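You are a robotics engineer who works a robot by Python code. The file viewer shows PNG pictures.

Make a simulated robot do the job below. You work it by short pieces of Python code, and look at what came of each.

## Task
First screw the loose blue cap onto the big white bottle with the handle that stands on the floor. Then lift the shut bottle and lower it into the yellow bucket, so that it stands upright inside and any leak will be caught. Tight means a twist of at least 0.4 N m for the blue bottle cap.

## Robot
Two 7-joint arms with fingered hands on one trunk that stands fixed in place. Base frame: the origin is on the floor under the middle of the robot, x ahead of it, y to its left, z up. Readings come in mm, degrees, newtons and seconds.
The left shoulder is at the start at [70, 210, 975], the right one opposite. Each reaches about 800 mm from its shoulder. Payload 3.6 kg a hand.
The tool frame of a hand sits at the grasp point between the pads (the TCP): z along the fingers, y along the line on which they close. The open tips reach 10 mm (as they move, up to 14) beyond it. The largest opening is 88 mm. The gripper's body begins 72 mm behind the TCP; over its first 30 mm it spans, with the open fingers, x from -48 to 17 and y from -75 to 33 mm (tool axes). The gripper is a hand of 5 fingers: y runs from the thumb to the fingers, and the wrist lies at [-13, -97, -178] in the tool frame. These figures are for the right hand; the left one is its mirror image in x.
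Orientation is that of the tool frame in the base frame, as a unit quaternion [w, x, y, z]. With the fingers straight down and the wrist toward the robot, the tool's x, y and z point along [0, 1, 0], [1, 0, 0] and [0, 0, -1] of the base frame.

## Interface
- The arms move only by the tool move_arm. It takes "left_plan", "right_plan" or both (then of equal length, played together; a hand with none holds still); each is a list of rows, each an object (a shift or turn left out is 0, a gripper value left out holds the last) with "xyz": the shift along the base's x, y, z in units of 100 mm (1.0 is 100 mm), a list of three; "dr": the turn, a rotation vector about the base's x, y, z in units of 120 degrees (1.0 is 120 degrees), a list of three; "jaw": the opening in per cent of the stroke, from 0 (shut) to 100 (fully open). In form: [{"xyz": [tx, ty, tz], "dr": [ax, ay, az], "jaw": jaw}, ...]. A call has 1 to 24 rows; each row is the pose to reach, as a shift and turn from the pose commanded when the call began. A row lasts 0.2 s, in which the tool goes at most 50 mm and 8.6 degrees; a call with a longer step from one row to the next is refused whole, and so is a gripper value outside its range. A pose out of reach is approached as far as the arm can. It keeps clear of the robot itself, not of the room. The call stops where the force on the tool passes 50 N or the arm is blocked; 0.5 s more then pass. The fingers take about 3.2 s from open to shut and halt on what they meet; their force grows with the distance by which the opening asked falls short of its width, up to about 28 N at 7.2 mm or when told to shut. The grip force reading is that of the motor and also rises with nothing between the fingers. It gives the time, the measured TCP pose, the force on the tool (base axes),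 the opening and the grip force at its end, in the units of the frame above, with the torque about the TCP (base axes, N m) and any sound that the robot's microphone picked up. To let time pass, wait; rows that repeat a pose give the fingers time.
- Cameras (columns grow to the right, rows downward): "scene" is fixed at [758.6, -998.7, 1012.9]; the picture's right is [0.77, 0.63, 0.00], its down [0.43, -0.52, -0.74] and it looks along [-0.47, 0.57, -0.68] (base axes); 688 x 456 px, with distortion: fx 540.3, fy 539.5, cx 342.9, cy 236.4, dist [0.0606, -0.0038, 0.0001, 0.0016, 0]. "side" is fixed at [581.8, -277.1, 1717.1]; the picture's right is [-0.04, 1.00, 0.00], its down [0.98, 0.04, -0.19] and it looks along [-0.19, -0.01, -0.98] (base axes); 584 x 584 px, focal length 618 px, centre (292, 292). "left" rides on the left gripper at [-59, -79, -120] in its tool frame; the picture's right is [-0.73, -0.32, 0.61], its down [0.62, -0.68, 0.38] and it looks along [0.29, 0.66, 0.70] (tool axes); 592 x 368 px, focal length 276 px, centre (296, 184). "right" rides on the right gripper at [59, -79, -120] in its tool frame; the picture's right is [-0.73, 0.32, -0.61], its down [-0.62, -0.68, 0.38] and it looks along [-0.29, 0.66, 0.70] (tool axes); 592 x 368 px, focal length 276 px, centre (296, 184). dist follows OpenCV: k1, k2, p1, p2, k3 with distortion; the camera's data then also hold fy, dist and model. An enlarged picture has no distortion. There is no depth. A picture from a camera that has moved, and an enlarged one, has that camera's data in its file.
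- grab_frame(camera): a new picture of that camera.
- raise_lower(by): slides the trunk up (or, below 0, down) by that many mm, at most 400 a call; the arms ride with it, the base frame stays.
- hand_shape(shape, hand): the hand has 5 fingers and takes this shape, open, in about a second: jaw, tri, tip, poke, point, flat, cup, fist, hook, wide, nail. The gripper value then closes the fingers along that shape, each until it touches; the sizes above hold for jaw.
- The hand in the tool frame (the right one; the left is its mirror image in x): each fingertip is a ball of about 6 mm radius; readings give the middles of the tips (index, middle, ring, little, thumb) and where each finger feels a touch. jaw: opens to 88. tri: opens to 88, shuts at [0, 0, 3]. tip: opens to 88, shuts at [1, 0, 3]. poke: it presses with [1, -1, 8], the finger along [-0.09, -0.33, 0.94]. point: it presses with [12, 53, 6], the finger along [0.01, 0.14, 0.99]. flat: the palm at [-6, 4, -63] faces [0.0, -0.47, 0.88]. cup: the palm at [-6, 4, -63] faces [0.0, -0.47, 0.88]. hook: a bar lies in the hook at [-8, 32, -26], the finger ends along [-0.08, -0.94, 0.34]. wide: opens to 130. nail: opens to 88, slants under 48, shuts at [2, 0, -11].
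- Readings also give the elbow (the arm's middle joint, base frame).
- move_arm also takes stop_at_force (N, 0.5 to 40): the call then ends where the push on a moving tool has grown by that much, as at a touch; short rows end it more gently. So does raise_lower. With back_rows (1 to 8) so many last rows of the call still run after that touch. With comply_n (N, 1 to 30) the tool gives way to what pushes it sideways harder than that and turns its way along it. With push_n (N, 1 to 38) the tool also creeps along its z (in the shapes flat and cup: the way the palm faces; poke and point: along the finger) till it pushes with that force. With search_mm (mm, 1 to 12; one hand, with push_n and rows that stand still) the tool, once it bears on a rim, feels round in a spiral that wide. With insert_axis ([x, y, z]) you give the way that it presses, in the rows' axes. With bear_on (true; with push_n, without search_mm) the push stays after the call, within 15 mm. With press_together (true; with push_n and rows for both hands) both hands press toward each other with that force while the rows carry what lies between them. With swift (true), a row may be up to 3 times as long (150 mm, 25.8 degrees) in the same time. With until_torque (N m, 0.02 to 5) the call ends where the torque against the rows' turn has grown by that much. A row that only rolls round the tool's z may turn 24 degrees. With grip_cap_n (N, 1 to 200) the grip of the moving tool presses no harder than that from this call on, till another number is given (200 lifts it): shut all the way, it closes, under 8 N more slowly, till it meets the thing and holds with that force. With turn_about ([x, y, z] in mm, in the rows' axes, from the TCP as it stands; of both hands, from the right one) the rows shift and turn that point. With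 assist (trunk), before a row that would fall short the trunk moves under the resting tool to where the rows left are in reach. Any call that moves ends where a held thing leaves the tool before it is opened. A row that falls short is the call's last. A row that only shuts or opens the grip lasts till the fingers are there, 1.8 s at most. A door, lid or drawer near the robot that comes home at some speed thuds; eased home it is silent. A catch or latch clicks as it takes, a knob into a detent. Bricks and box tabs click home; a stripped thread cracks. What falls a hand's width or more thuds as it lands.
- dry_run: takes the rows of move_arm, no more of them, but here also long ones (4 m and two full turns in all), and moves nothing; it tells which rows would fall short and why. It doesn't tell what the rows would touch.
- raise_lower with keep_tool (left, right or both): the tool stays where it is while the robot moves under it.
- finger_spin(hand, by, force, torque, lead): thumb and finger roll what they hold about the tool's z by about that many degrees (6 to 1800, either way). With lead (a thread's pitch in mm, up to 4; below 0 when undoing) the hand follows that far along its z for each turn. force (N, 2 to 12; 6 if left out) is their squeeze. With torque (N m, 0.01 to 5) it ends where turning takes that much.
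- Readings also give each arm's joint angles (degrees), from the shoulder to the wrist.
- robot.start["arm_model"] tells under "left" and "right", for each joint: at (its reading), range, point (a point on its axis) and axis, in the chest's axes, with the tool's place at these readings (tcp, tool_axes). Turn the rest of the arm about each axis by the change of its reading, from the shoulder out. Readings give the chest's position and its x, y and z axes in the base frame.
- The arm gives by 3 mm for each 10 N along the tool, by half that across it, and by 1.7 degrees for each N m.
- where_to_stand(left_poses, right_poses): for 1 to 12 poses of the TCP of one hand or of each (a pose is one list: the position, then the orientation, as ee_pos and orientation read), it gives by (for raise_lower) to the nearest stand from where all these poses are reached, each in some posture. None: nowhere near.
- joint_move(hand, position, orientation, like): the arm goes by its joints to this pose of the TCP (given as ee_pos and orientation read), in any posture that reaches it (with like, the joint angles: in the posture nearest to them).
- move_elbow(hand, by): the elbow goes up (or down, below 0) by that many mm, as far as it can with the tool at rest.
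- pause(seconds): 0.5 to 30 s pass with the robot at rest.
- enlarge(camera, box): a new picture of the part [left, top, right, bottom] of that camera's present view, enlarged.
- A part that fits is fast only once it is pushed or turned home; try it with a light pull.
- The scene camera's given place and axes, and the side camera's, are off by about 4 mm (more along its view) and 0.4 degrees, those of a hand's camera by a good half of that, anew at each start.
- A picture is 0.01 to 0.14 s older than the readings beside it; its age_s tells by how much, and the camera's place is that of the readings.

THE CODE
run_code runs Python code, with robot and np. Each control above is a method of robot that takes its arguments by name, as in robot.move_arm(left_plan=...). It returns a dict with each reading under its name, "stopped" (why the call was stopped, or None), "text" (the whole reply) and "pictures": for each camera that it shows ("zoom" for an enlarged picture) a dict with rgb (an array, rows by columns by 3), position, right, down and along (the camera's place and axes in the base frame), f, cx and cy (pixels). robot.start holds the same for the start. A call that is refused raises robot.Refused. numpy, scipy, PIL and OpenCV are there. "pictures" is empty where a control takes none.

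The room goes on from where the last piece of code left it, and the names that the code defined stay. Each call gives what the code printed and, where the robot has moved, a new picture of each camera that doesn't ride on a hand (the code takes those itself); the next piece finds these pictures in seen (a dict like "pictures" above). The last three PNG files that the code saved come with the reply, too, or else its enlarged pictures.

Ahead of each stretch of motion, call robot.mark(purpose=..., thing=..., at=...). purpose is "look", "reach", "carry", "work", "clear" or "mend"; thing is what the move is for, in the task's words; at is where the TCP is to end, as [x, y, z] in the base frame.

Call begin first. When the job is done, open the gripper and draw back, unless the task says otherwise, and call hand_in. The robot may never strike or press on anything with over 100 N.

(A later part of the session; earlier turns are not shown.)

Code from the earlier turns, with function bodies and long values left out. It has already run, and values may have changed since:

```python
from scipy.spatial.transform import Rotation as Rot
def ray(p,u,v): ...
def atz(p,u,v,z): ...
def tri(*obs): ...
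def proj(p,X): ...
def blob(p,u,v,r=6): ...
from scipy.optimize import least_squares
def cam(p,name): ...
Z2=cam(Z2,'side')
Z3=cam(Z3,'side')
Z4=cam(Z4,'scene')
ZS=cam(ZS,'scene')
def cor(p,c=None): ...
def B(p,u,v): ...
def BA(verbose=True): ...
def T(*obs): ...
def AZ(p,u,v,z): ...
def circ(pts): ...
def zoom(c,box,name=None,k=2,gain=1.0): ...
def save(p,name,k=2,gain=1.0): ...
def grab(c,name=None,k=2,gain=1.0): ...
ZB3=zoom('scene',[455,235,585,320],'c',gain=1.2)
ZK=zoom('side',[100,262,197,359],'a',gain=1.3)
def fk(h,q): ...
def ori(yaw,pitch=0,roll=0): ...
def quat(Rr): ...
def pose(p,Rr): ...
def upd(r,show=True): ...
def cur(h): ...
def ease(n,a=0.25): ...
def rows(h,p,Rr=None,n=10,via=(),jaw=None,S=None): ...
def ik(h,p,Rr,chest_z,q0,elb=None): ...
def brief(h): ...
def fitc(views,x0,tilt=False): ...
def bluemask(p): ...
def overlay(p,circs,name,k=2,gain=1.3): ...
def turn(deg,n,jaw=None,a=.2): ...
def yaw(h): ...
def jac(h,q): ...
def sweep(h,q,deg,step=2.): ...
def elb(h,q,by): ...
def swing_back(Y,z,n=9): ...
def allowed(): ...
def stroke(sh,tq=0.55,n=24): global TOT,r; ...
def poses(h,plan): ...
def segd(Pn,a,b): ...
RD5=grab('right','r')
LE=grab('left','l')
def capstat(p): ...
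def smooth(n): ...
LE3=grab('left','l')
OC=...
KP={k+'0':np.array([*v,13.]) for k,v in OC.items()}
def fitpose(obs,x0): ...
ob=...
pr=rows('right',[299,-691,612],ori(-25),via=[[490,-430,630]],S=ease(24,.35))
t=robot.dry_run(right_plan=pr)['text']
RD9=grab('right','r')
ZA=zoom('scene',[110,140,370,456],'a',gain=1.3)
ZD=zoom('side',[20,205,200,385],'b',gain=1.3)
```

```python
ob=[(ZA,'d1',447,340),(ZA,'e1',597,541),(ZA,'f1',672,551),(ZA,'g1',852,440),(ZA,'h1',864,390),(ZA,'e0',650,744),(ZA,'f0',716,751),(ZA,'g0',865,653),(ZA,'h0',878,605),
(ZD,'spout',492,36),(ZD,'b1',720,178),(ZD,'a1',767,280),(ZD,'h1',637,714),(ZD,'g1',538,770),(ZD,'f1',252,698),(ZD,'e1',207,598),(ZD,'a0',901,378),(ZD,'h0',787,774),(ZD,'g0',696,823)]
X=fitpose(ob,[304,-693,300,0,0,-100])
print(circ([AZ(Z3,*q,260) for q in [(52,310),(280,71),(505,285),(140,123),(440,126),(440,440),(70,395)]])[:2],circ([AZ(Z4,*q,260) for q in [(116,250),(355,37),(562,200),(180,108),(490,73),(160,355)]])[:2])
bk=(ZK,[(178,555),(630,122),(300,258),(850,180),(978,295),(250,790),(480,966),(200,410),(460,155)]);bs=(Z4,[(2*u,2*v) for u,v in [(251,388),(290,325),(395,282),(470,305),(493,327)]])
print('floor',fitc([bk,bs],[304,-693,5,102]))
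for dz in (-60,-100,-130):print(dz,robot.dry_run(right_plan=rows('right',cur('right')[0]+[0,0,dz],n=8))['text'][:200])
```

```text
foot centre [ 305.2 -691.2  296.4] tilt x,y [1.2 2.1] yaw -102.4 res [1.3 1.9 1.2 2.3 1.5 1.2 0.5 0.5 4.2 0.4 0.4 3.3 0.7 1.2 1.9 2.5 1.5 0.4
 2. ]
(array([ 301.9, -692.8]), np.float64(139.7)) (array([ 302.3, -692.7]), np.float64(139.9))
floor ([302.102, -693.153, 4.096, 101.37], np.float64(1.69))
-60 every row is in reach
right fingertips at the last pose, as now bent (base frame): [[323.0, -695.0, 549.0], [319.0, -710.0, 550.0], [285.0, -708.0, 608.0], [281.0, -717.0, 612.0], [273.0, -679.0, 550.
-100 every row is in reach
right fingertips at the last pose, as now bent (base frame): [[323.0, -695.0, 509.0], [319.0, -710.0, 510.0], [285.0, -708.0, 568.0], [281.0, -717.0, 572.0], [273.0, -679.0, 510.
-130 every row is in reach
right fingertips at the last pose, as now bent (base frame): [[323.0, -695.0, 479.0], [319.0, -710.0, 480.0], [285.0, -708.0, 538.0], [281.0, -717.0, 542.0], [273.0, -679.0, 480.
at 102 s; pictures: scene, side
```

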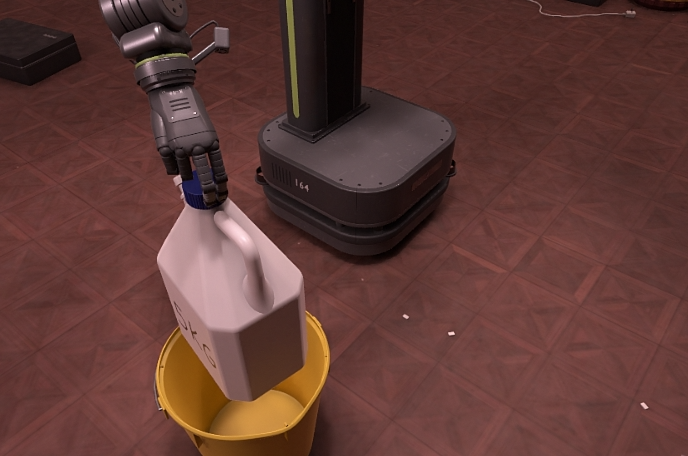

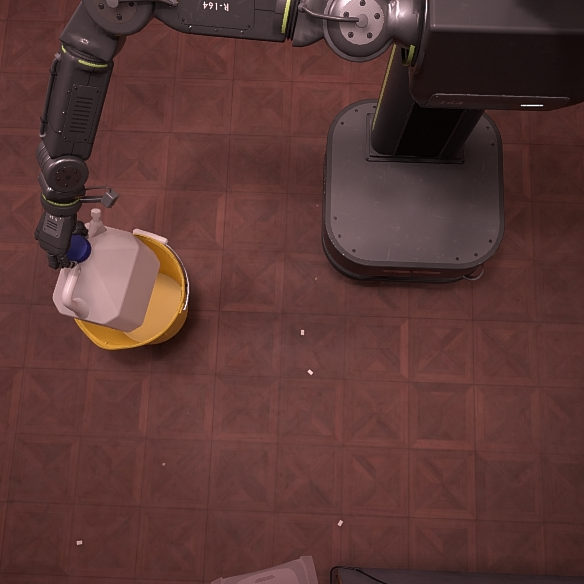

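```python
robot.mark(purpose='carry',thing='big white bottle',at=[285,-689,322])
r=upd(robot.raise_lower(by=-210),False);brief('right')
RD9=grab('right','r');print(capstat(RD9))
ZA=zoom('scene',[130,260,360,456],'a',gain=1.3);ZD=zoom('side',[55,215,205,365],'b',gain=1.3)
```

```text
{'ee_pos': [298.5, -689.6, 405.1], 'orientation': [-0.002, 0.844, 0.537, 0.0], 'contact_force': [0.3, 0.6, -21.4], 'ft_torque': [0.11, 0.17, 0.01], 'opening': 32.1, 'grasp_force': 27.9, 'shape': 'tri', 'fingertips': [[7.3, 23.9, 4.6], [-7.8, 26.6, 3.6], [-21.1, -3.5, -54.8], [-30.5, -3.9, -58.5], [-0.8, -27.0, 3.0]], 'touch': [[6.2, 21.6, 3.8], [-8.3, 23.4, 4.4], None, None, [0.4, -25.2, 2.8]], 'joint angles': [57.4, 100.7, -106.5, 77.1, 143.1, -9.8, -37.8], 'elbow': [39.6, -518.4, 780.6]} stopped: None t 105.6
(array([ 240,  196,   83,   75, 4345], dtype=int32), [278.95, 232.91])
at 106 s; pictures: scene, side, r.png, a.png, b.png
```

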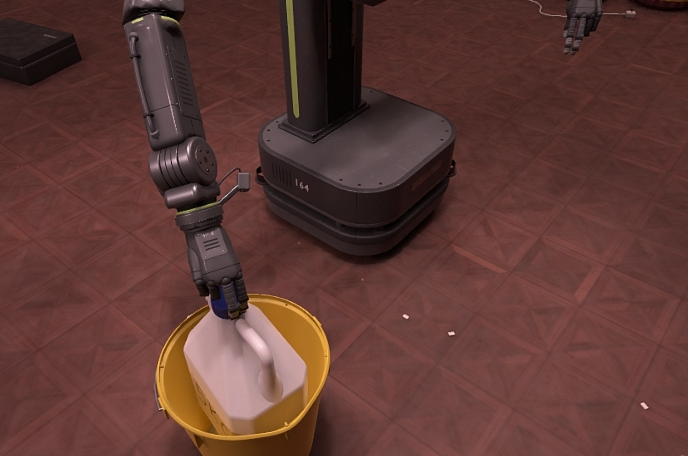

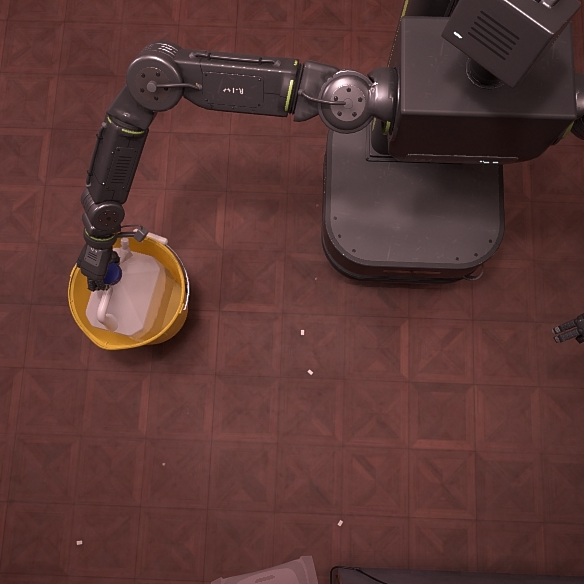

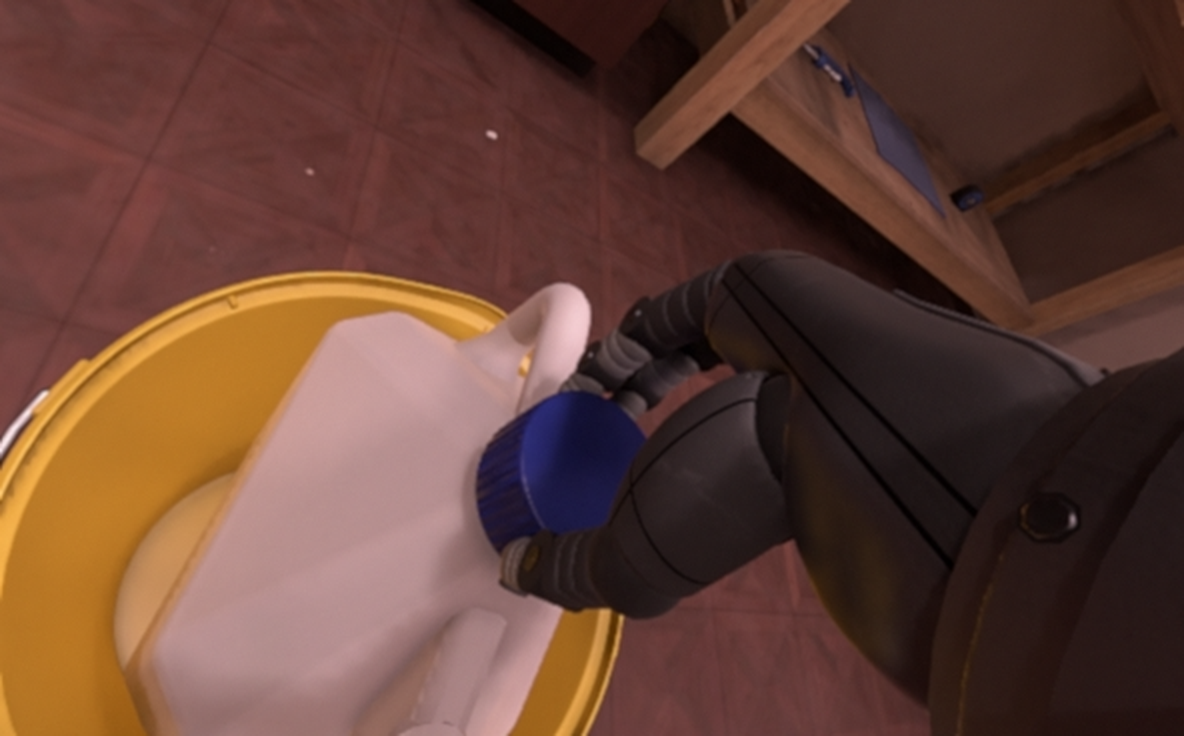

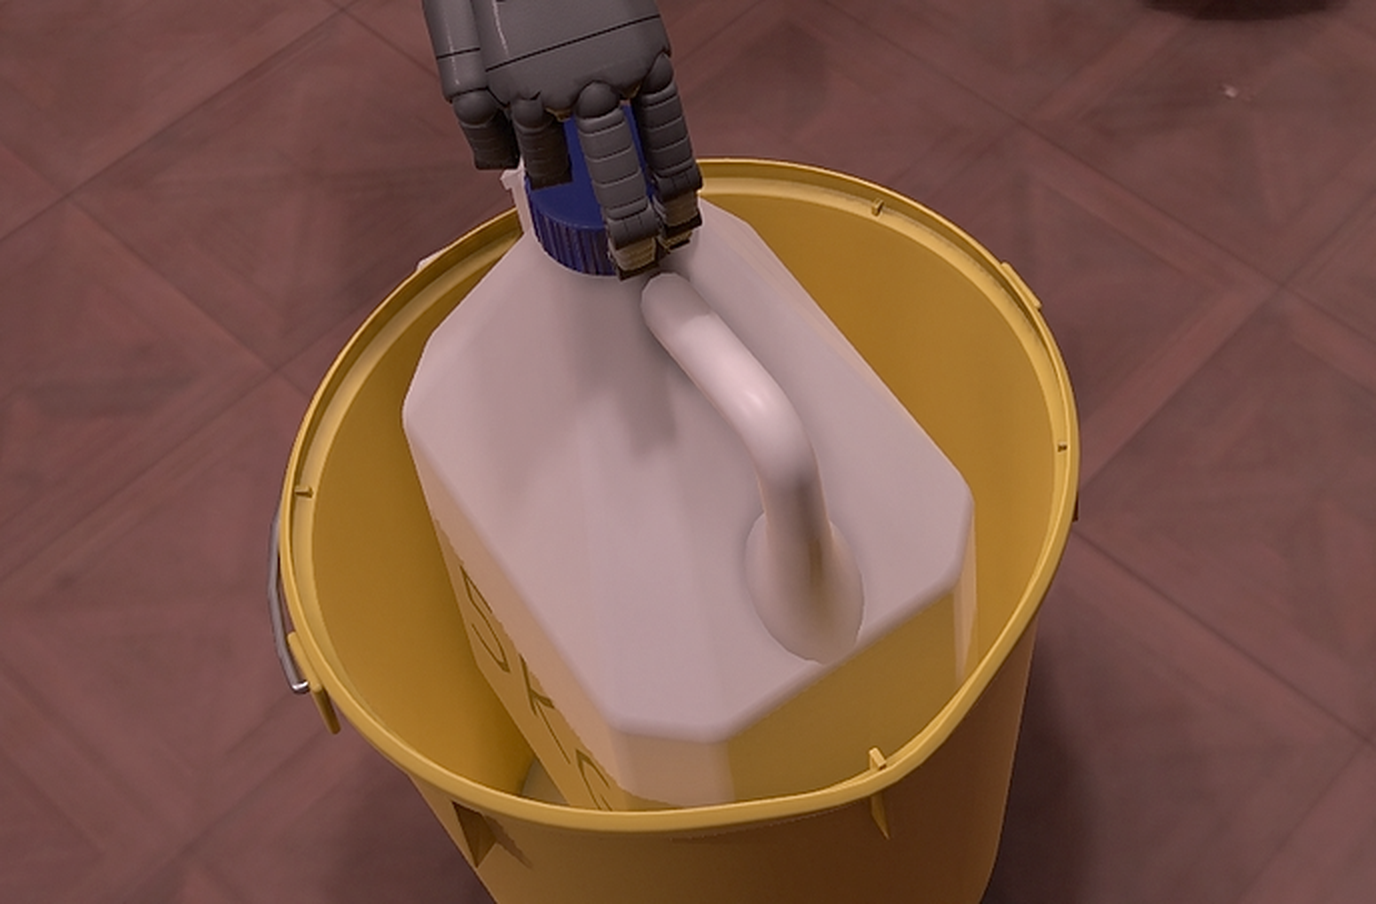

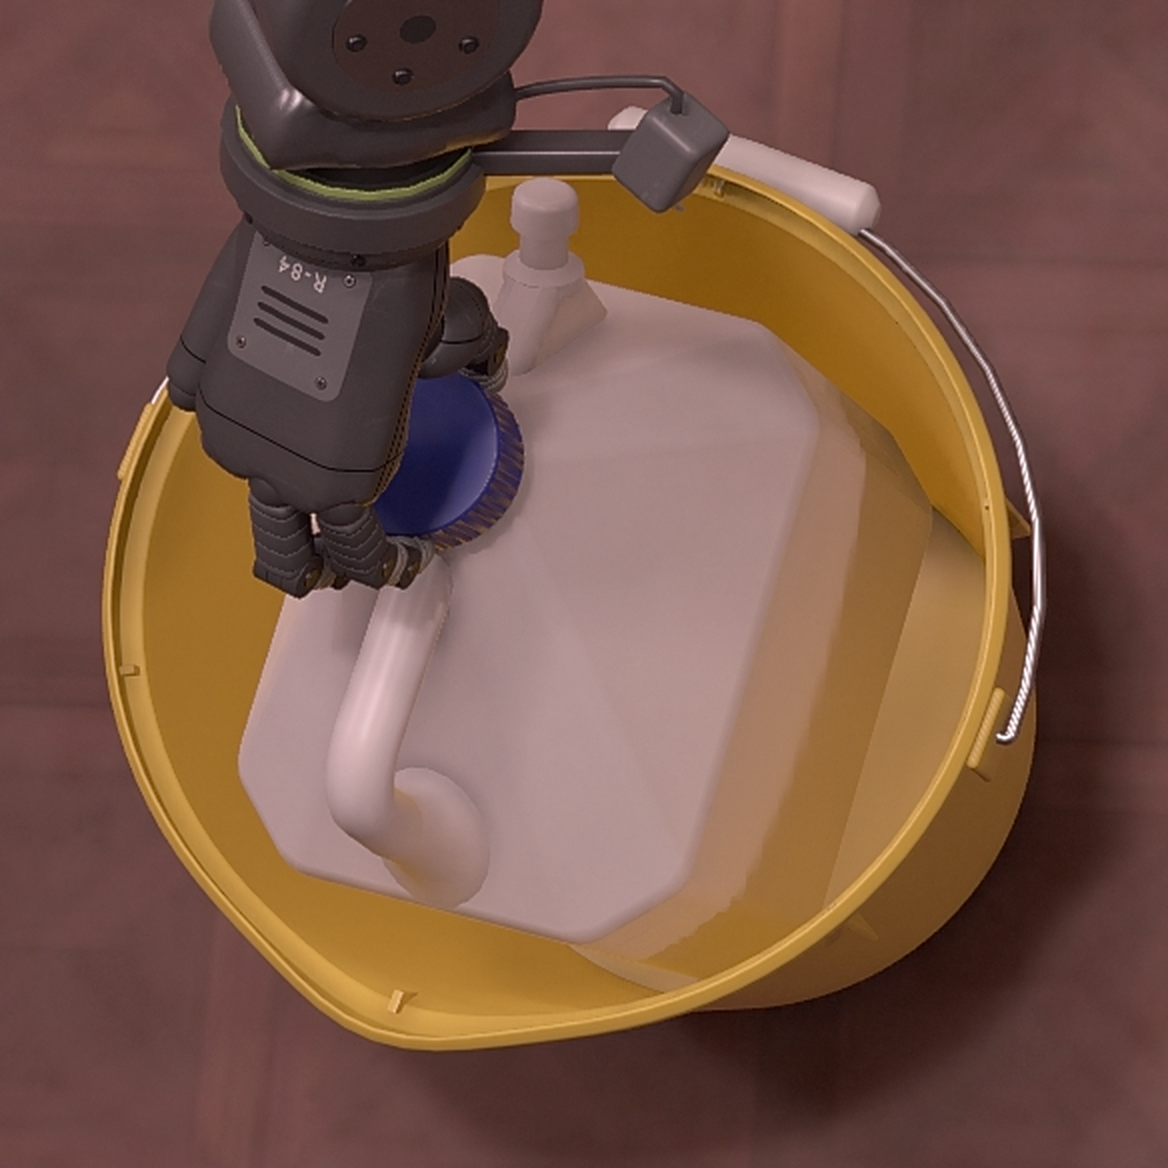

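```python
ob=[(ZA,'d1',403,412),(ZA,'c1',432,335),(ZA,'e1',615,725),(ZA,'f1',720,735),(ZA,'g1',955,582),(ZA,'h1',972,495),(ZA,'a1',752,228),
(ZD,'spout',545,194),(ZD,'b1',764,326),(ZD,'a1',812,430),(ZD,'h1',684,884),(ZD,'g1',585,940),(ZD,'f1',287,865),(ZD,'e1',239,765),(ZD,'a0',932,515)]
X=fitpose(ob,[304,-693,90,0,0,-100])
ax=-np.array([X[3],X[4],0])/np.hypot(X[3],X[4])
Rb=Rot.from_rotvec([X[3],X[4],0],degrees=True)*Rot.from_euler('z',X[5],degrees=True)
capnow=X[:3]+Rb.apply([0,-21.7,313]);capgoal=np.array([302.2,-693,0])+Rot.from_euler('z',X[5],degrees=True).apply([0,-21.7,0]);sh=(capgoal-capnow)[:2];print(capnow,capgoal,sh,ax)
pr=[]
for i in range(1,23):
    dz=min(i*5,50+(i-10)*3.6);s=min(1,dz/50);f=.72*s+.28*np.clip((dz-50)/20,0,1)
    pr.append({'xyz':[sh[0]*f/100,sh[1]*f/100,-dz/100],'dr':(ax*3*s/120).tolist()})
t=robot.dry_run(right_plan=pr)['text'];print(t)
if t.startswith('every') and np.linalg.norm(sh)<22:
    robot.mark(purpose='carry',thing='big white bottle',at=[284,-686,322])
    r=upd(robot.move_arm(right_plan=pr,stop_at_force=14),False);brief('right')
RD9=grab('right','r')
ZA=zoom('scene',[130,260,360,456],'a',gain=1.3);ZD=zoom('side',[55,215,205,365],'b',gain=1.3)
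```

```text
foot centre [ 300.7 -696.3   85.7] tilt x,y [0.2 2.8] yaw -102.6 res [0.8 0.7 0.9 0.9 0.1 0.9 2.9 1.4 0.2 2.9 0.4 1.5 1.2 1.  0.1]
[ 295.2 -692.7  399.4] [ 281.  -688.3    0. ] [-14.1   4.5] [-0.1 -1.  -0. ]
every row is in reach
right fingertips at the last pose, as now bent (base frame): [[309.0, -689.0, 308.0], [305.0, -704.0, 308.0], [269.0, -702.0, 365.0], [264.0, -711.0, 369.0], [259.0, -673.0, 306.0]]
{'ee_pos': [295.1, -689.8, 395.8], 'orientation': [0.004, 0.845, 0.535, 0.005], 'contact_force': [0.2, -0.8, -12.8], 'ft_torque': [0.15, 0.28, 0.03], 'opening': 32.5, 'grasp_force': 28.0, 'shape': 'tri', 'fingertips': [[7.4, 25.7, 3.8], [-8.1, 27.8, 4.3], [-21.1, -3.5, -54.8], [-30.5, -3.9, -58.5], [-0.8, -27.0, 3.0]], 'touch': [[6.0, 22.0, 4.2], [-8.6, 25.0, 3.4], None, None, [0.1, -24.8, 2.7]], 'joint angles': [147.0, 130.2, -135.4, 76.2, 67.9, -49.4, -17.4], 'elbow': [-11.7, -456.8, 608.8], "joints allow a turn about the tool's z of": [70.0, -40.0]} stopped: stopped in row 5 (right hand): the force on the tool changed by as much as was asked; the commanded pose now lies on the row's line, as far along as the tool got t 109.1
stopped in row 5 (right hand) the force on the tool changed by as much as was asked; the commanded pose now lies on the row's line, as far along as the tool got
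at 109 s; pictures: scene, side, r.png, a.png, b.png
```

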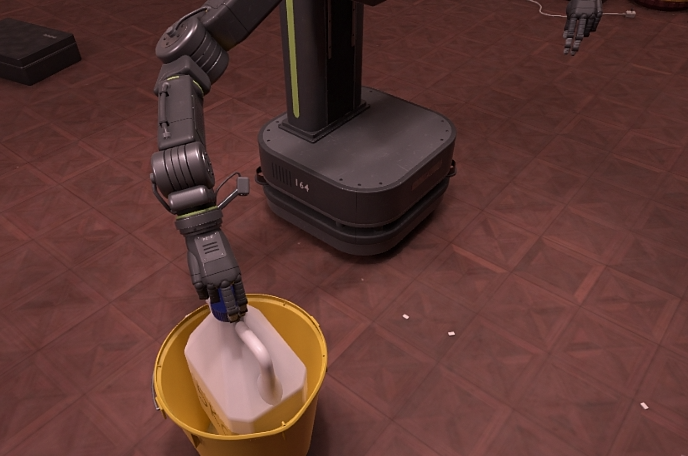

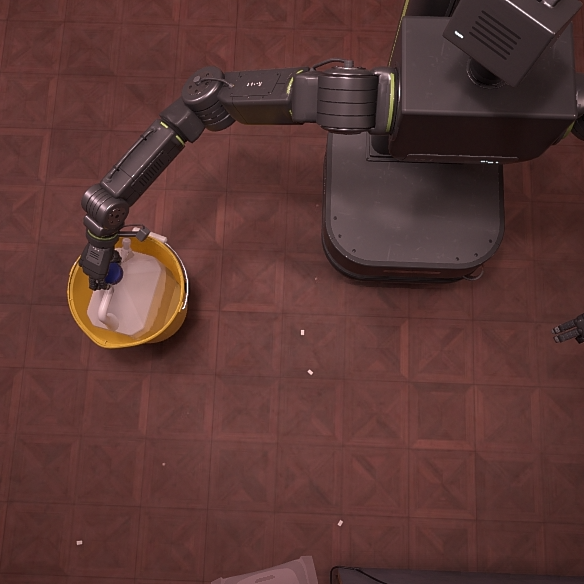

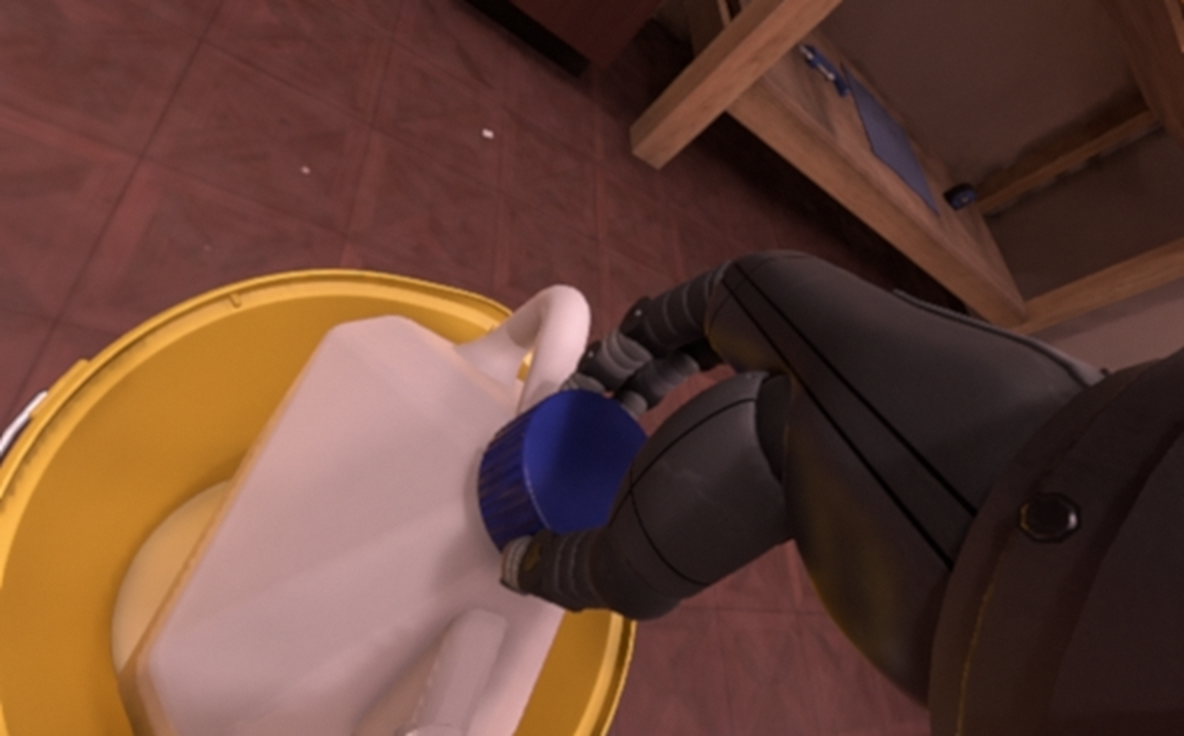

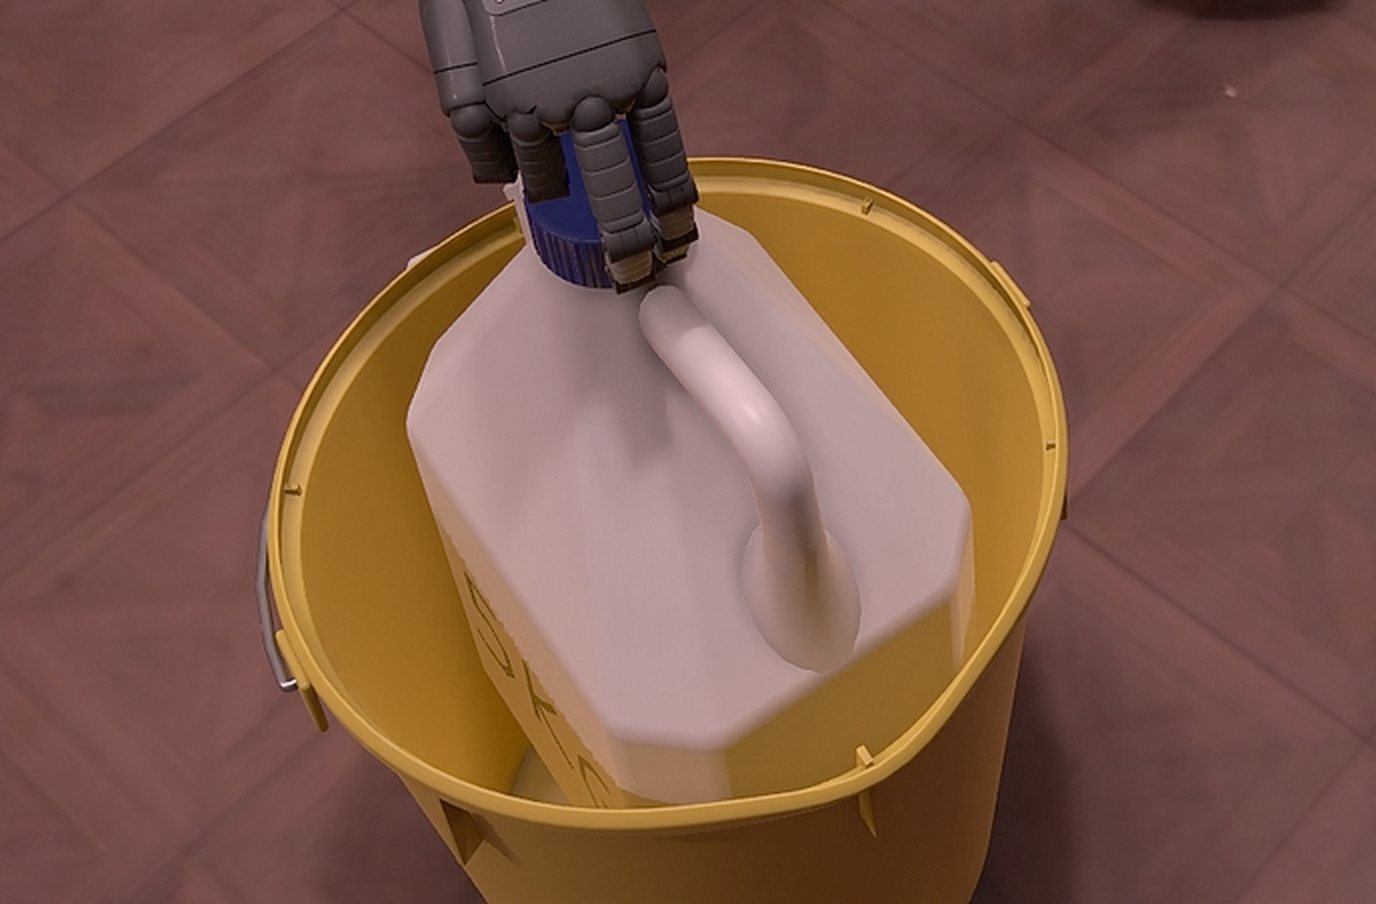

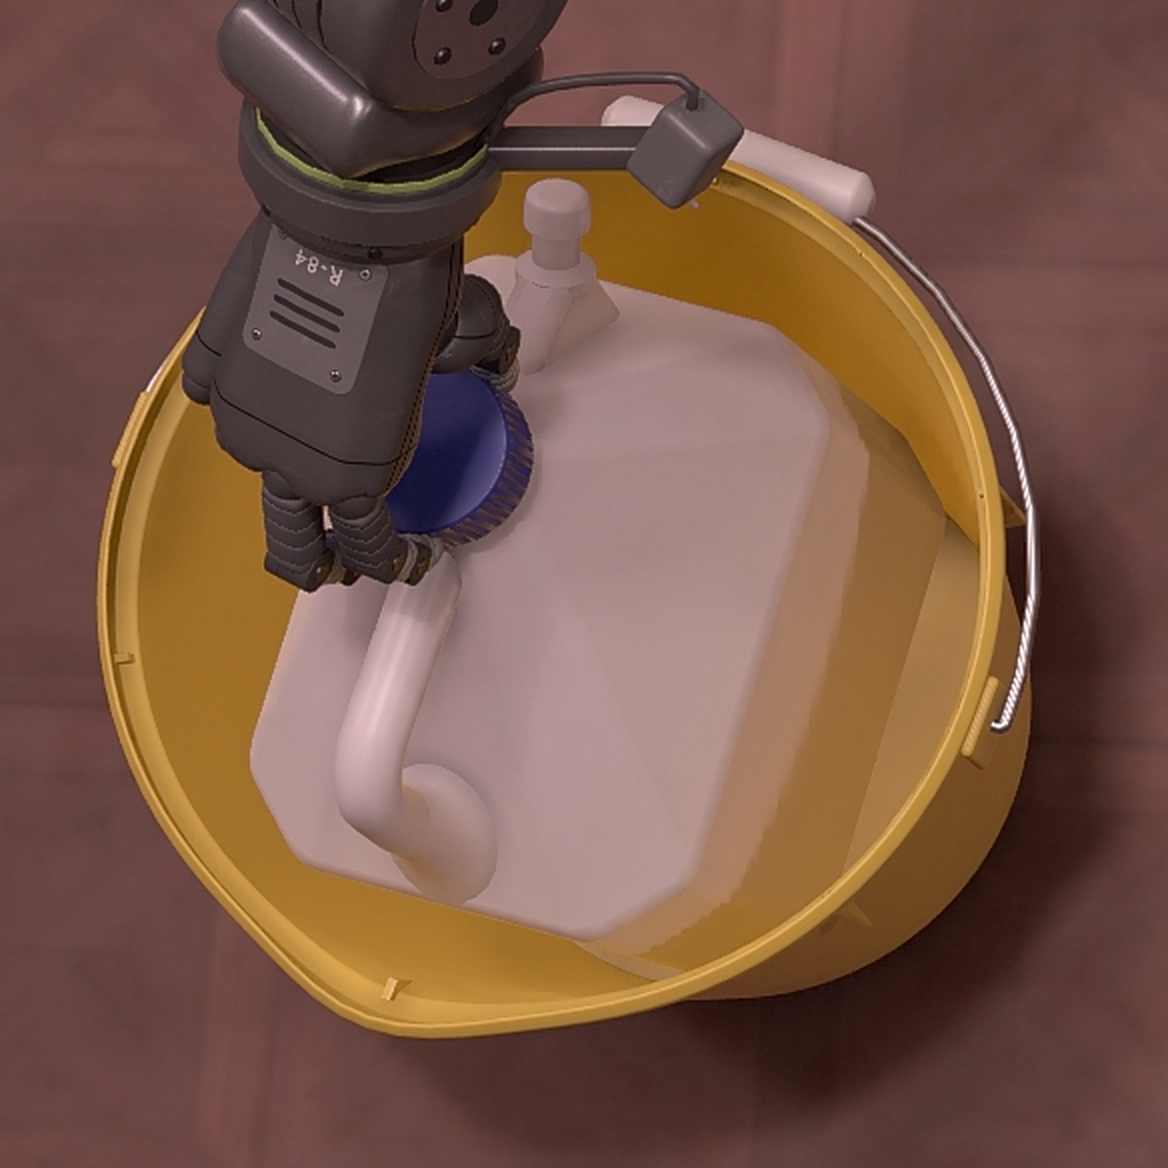

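```python
ob=[(ZA,'d1',407,425),(ZA,'c1',433,348),(ZA,'e1',612,738),(ZA,'f1',716,745),(ZA,'g1',950,590),(ZA,'h1',969,502),(ZA,'a1',755,238),
(ZD,'spout',557,194),(ZD,'b1',775,327),(ZD,'a1',825,430),(ZD,'h1',694,881),(ZD,'g1',593,937),(ZD,'f1',298,860),(ZD,'e1',250,762),(ZD,'a0',945,517)]
X=fitpose(ob,[304,-693,90,0,0,-100])
old=[T((Z3,199,500),(Z4,448,371))[0],T((Z3,494,254),(Z4,449,64))[0],T((Z3,415,454),(Z4,552,197))[0]]
new=[T((ZD,390/2,989/2),(ZA,864/2,756/2))[0],T((ZD,982/2,496/2),(ZA,867/2,205/2))[0],T((ZD,824/2,897/2),(ZA,1050/2,446/2))[0]]
print([n-o for n,o in zip(new,old)])
r=upd(robot.pause(seconds=1),False);brief('right')
ZR3=zoom('right',[0,130,330,368],'a',gain=1.2);ZD2=zoom('side',[105,255,202,352],'b',gain=1.4);ZA2=zoom('scene',[160,375,260,456],'c',gain=1.5)
```

```text
foot centre [ 299.5 -693.4   76.4] tilt x,y [0.9 2.4] yaw -102.8 res [0.6 1.5 1.5 0.7 0.5 0.5 3.8 0.7 0.  2.3 1.1 1.2 1.4 0.5 0.4]
[array([-2.9, -2.1,  1.6]), array([-3.4, -1.9,  0.8]), array([-3.4, -2.2, -0.4])]
{'ee_pos': [295.7, -688.2, 397.3], 'orientation': [0.006, 0.846, 0.534, 0.007], 'contact_force': [-2.2, 1.1, -15.5], 'mean force': [-1.68, 0.7, -14.71], 'ft_torque': [0.17, 0.37, 0.0], 'opening': 31.9, 'grasp_force': 27.5, 'shape': 'tri', 'fingertips': [[6.7, 24.3, 3.8], [-8.2, 26.7, 4.2], [-21.1, -3.5, -54.8], [-30.5, -3.9, -58.5], [-0.8, -27.0, 3.0]], 'touch': [[5.7, 22.1, 3.9], [-8.0, 23.8, 4.5], None, None, [0.2, -24.6, 2.7]], 'joint angles': [147.0, 130.3, -135.4, 76.3, 67.9, -49.2, -17.4], 'elbow': [-13.1, -457.7, 609.0]} stopped: None t 110.1
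at 110 s; pictures: scene, side, a.png, b.png, c.png
```

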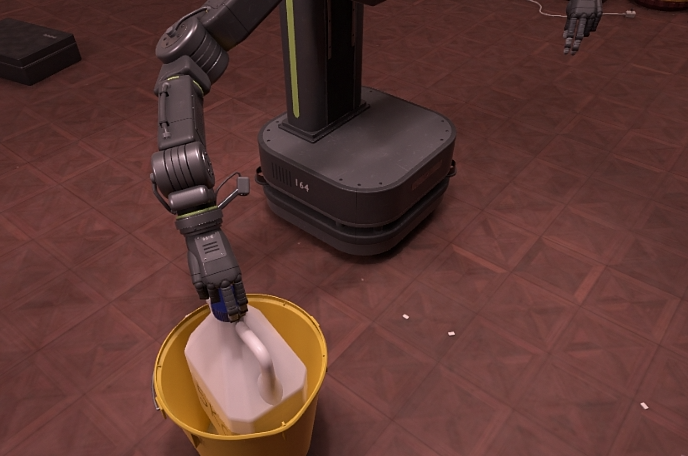

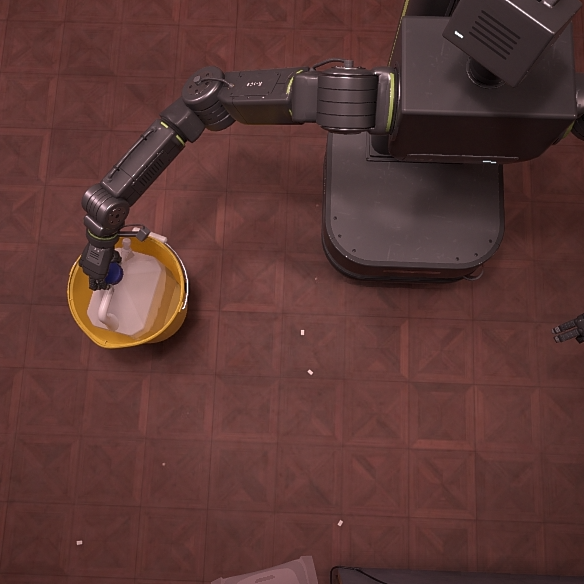

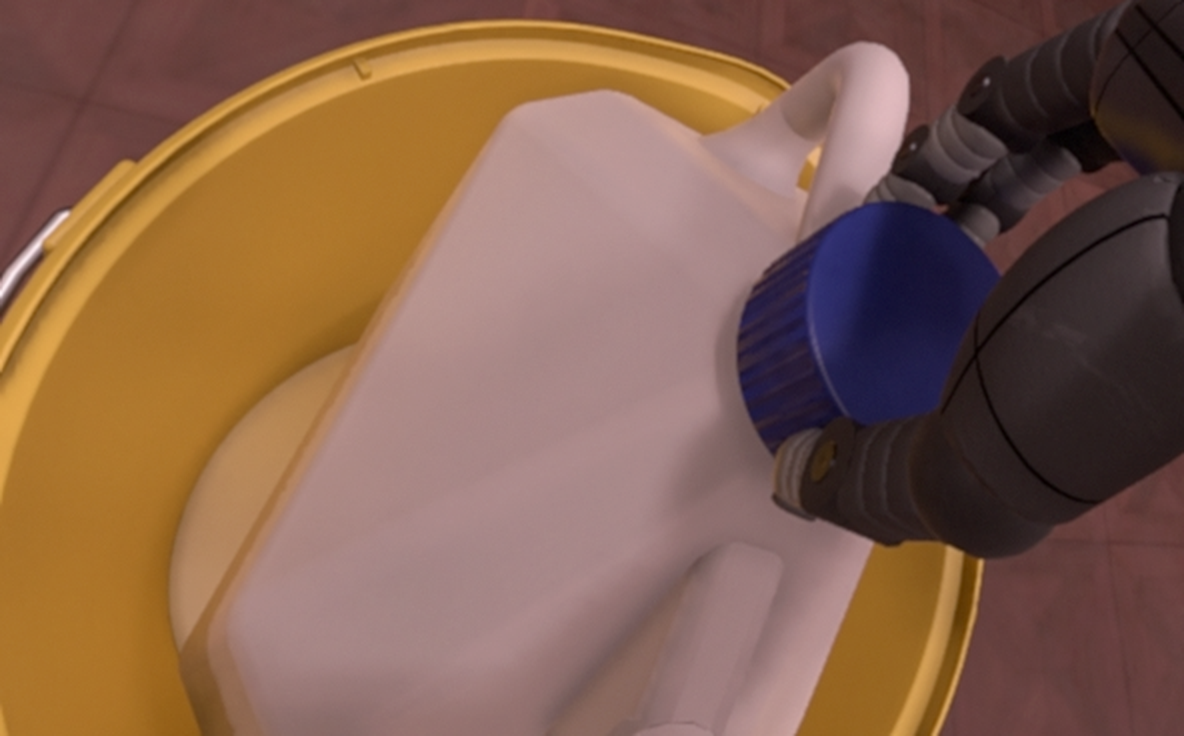

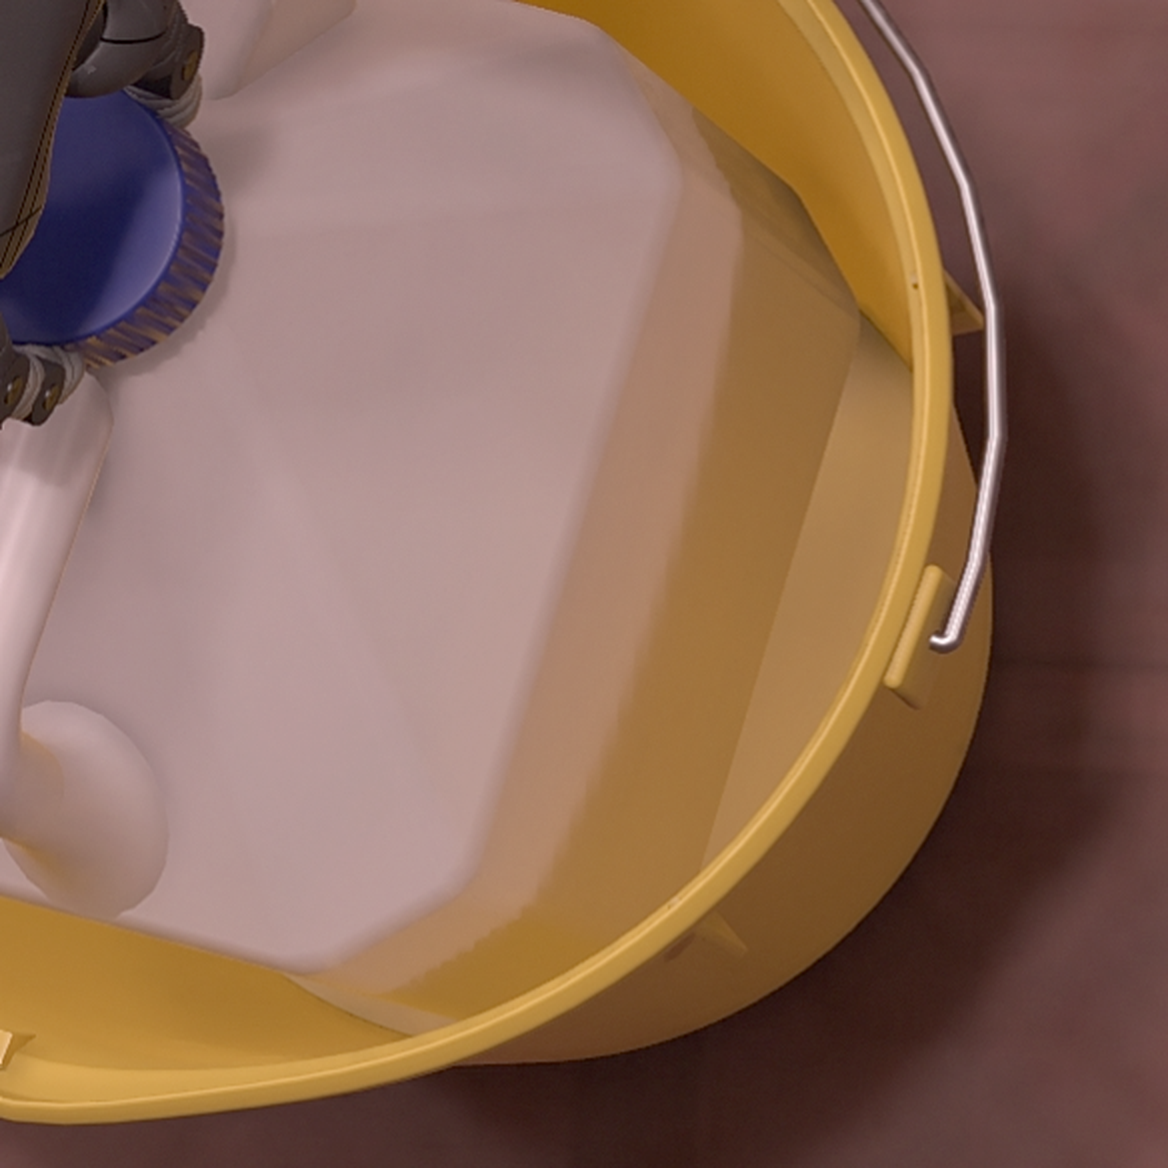

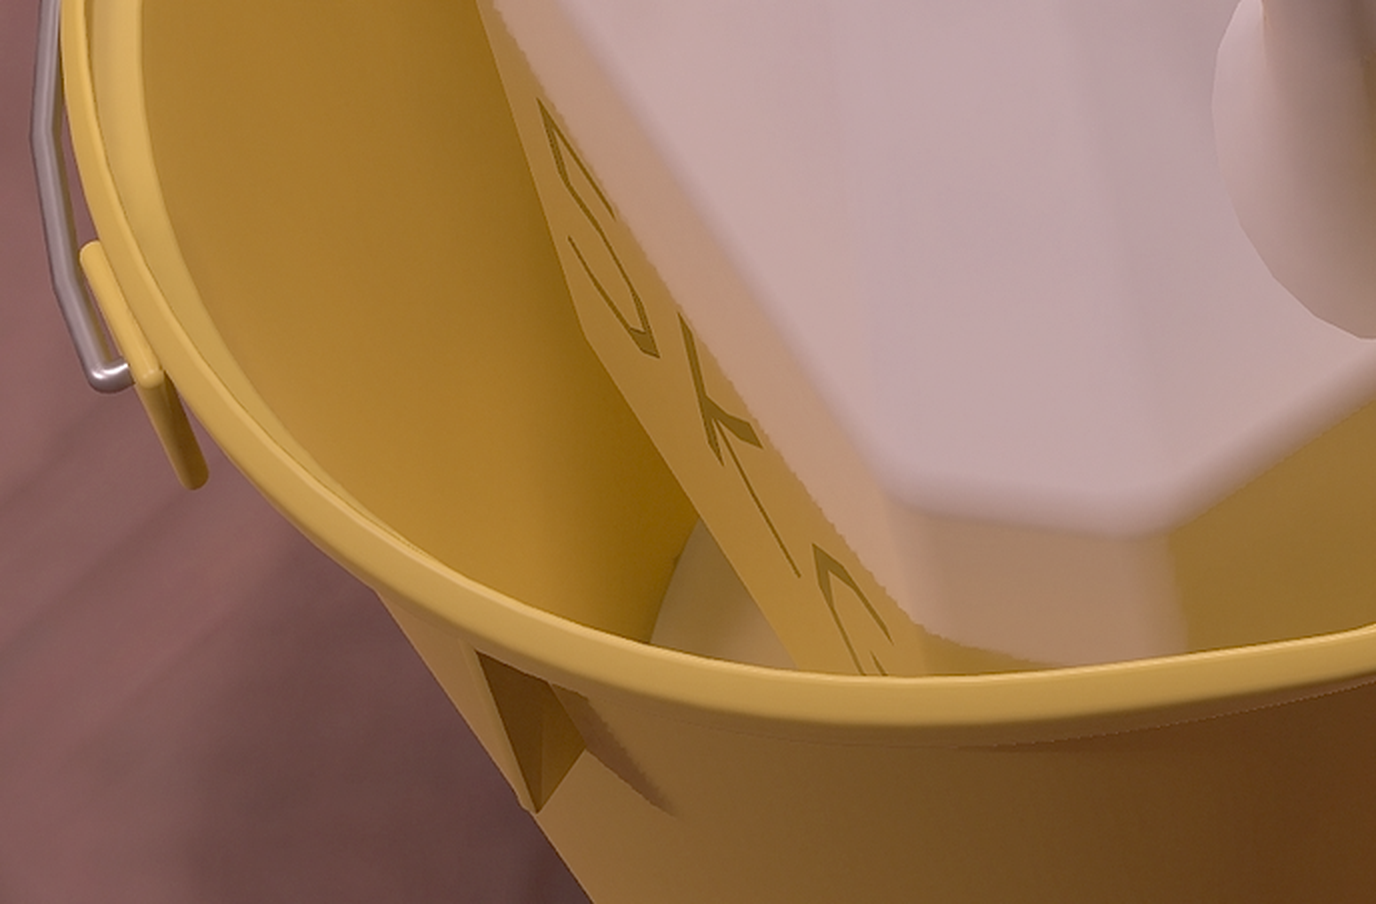

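```python
robot.mark(purpose='mend',thing='big white bottle',at=[293,-690,415])
pr=[{'xyz':[-.03*s*s,-.02*s*s,.20*s]} for s in ease(6,.4)]
r=upd(robot.move_arm(right_plan=pr),False);brief('right')
RD9=grab('right','r')
ZA=zoom('scene',[130,260,360,456],'a',gain=1.3);ZD=zoom('side',[55,215,205,365],'b',gain=1.3)
```

```text
{'ee_pos': [292.1, -691.3, 412.9], 'orientation': [0.007, 0.846, 0.534, 0.007], 'contact_force': [0.0, 0.5, -26.0], 'ft_torque': [0.11, 0.21, -0.03], 'opening': 32.8, 'grasp_force': 28.4, 'shape': 'tri', 'fingertips': [[7.3, 25.3, 4.2], [-8.2, 26.7, 4.2], [-21.1, -3.5, -54.8], [-30.5, -3.9, -58.5], [-0.8, -27.0, 3.0]], 'touch': [[6.1, 22.0, 3.9], [-8.6, 23.4, 3.6], None, None, [-0.1, -24.8, 3.6]], 'joint angles': [144.3, 130.0, -132.1, 79.0, 68.3, -51.0, -16.1], 'elbow': [-22.4, -457.6, 614.4], "joints allow a turn about the tool's z of": [70.0, -50.0]} stopped: None t 111.8
at 113 s; pictures: scene, side, r.png, a.png, b.png
```

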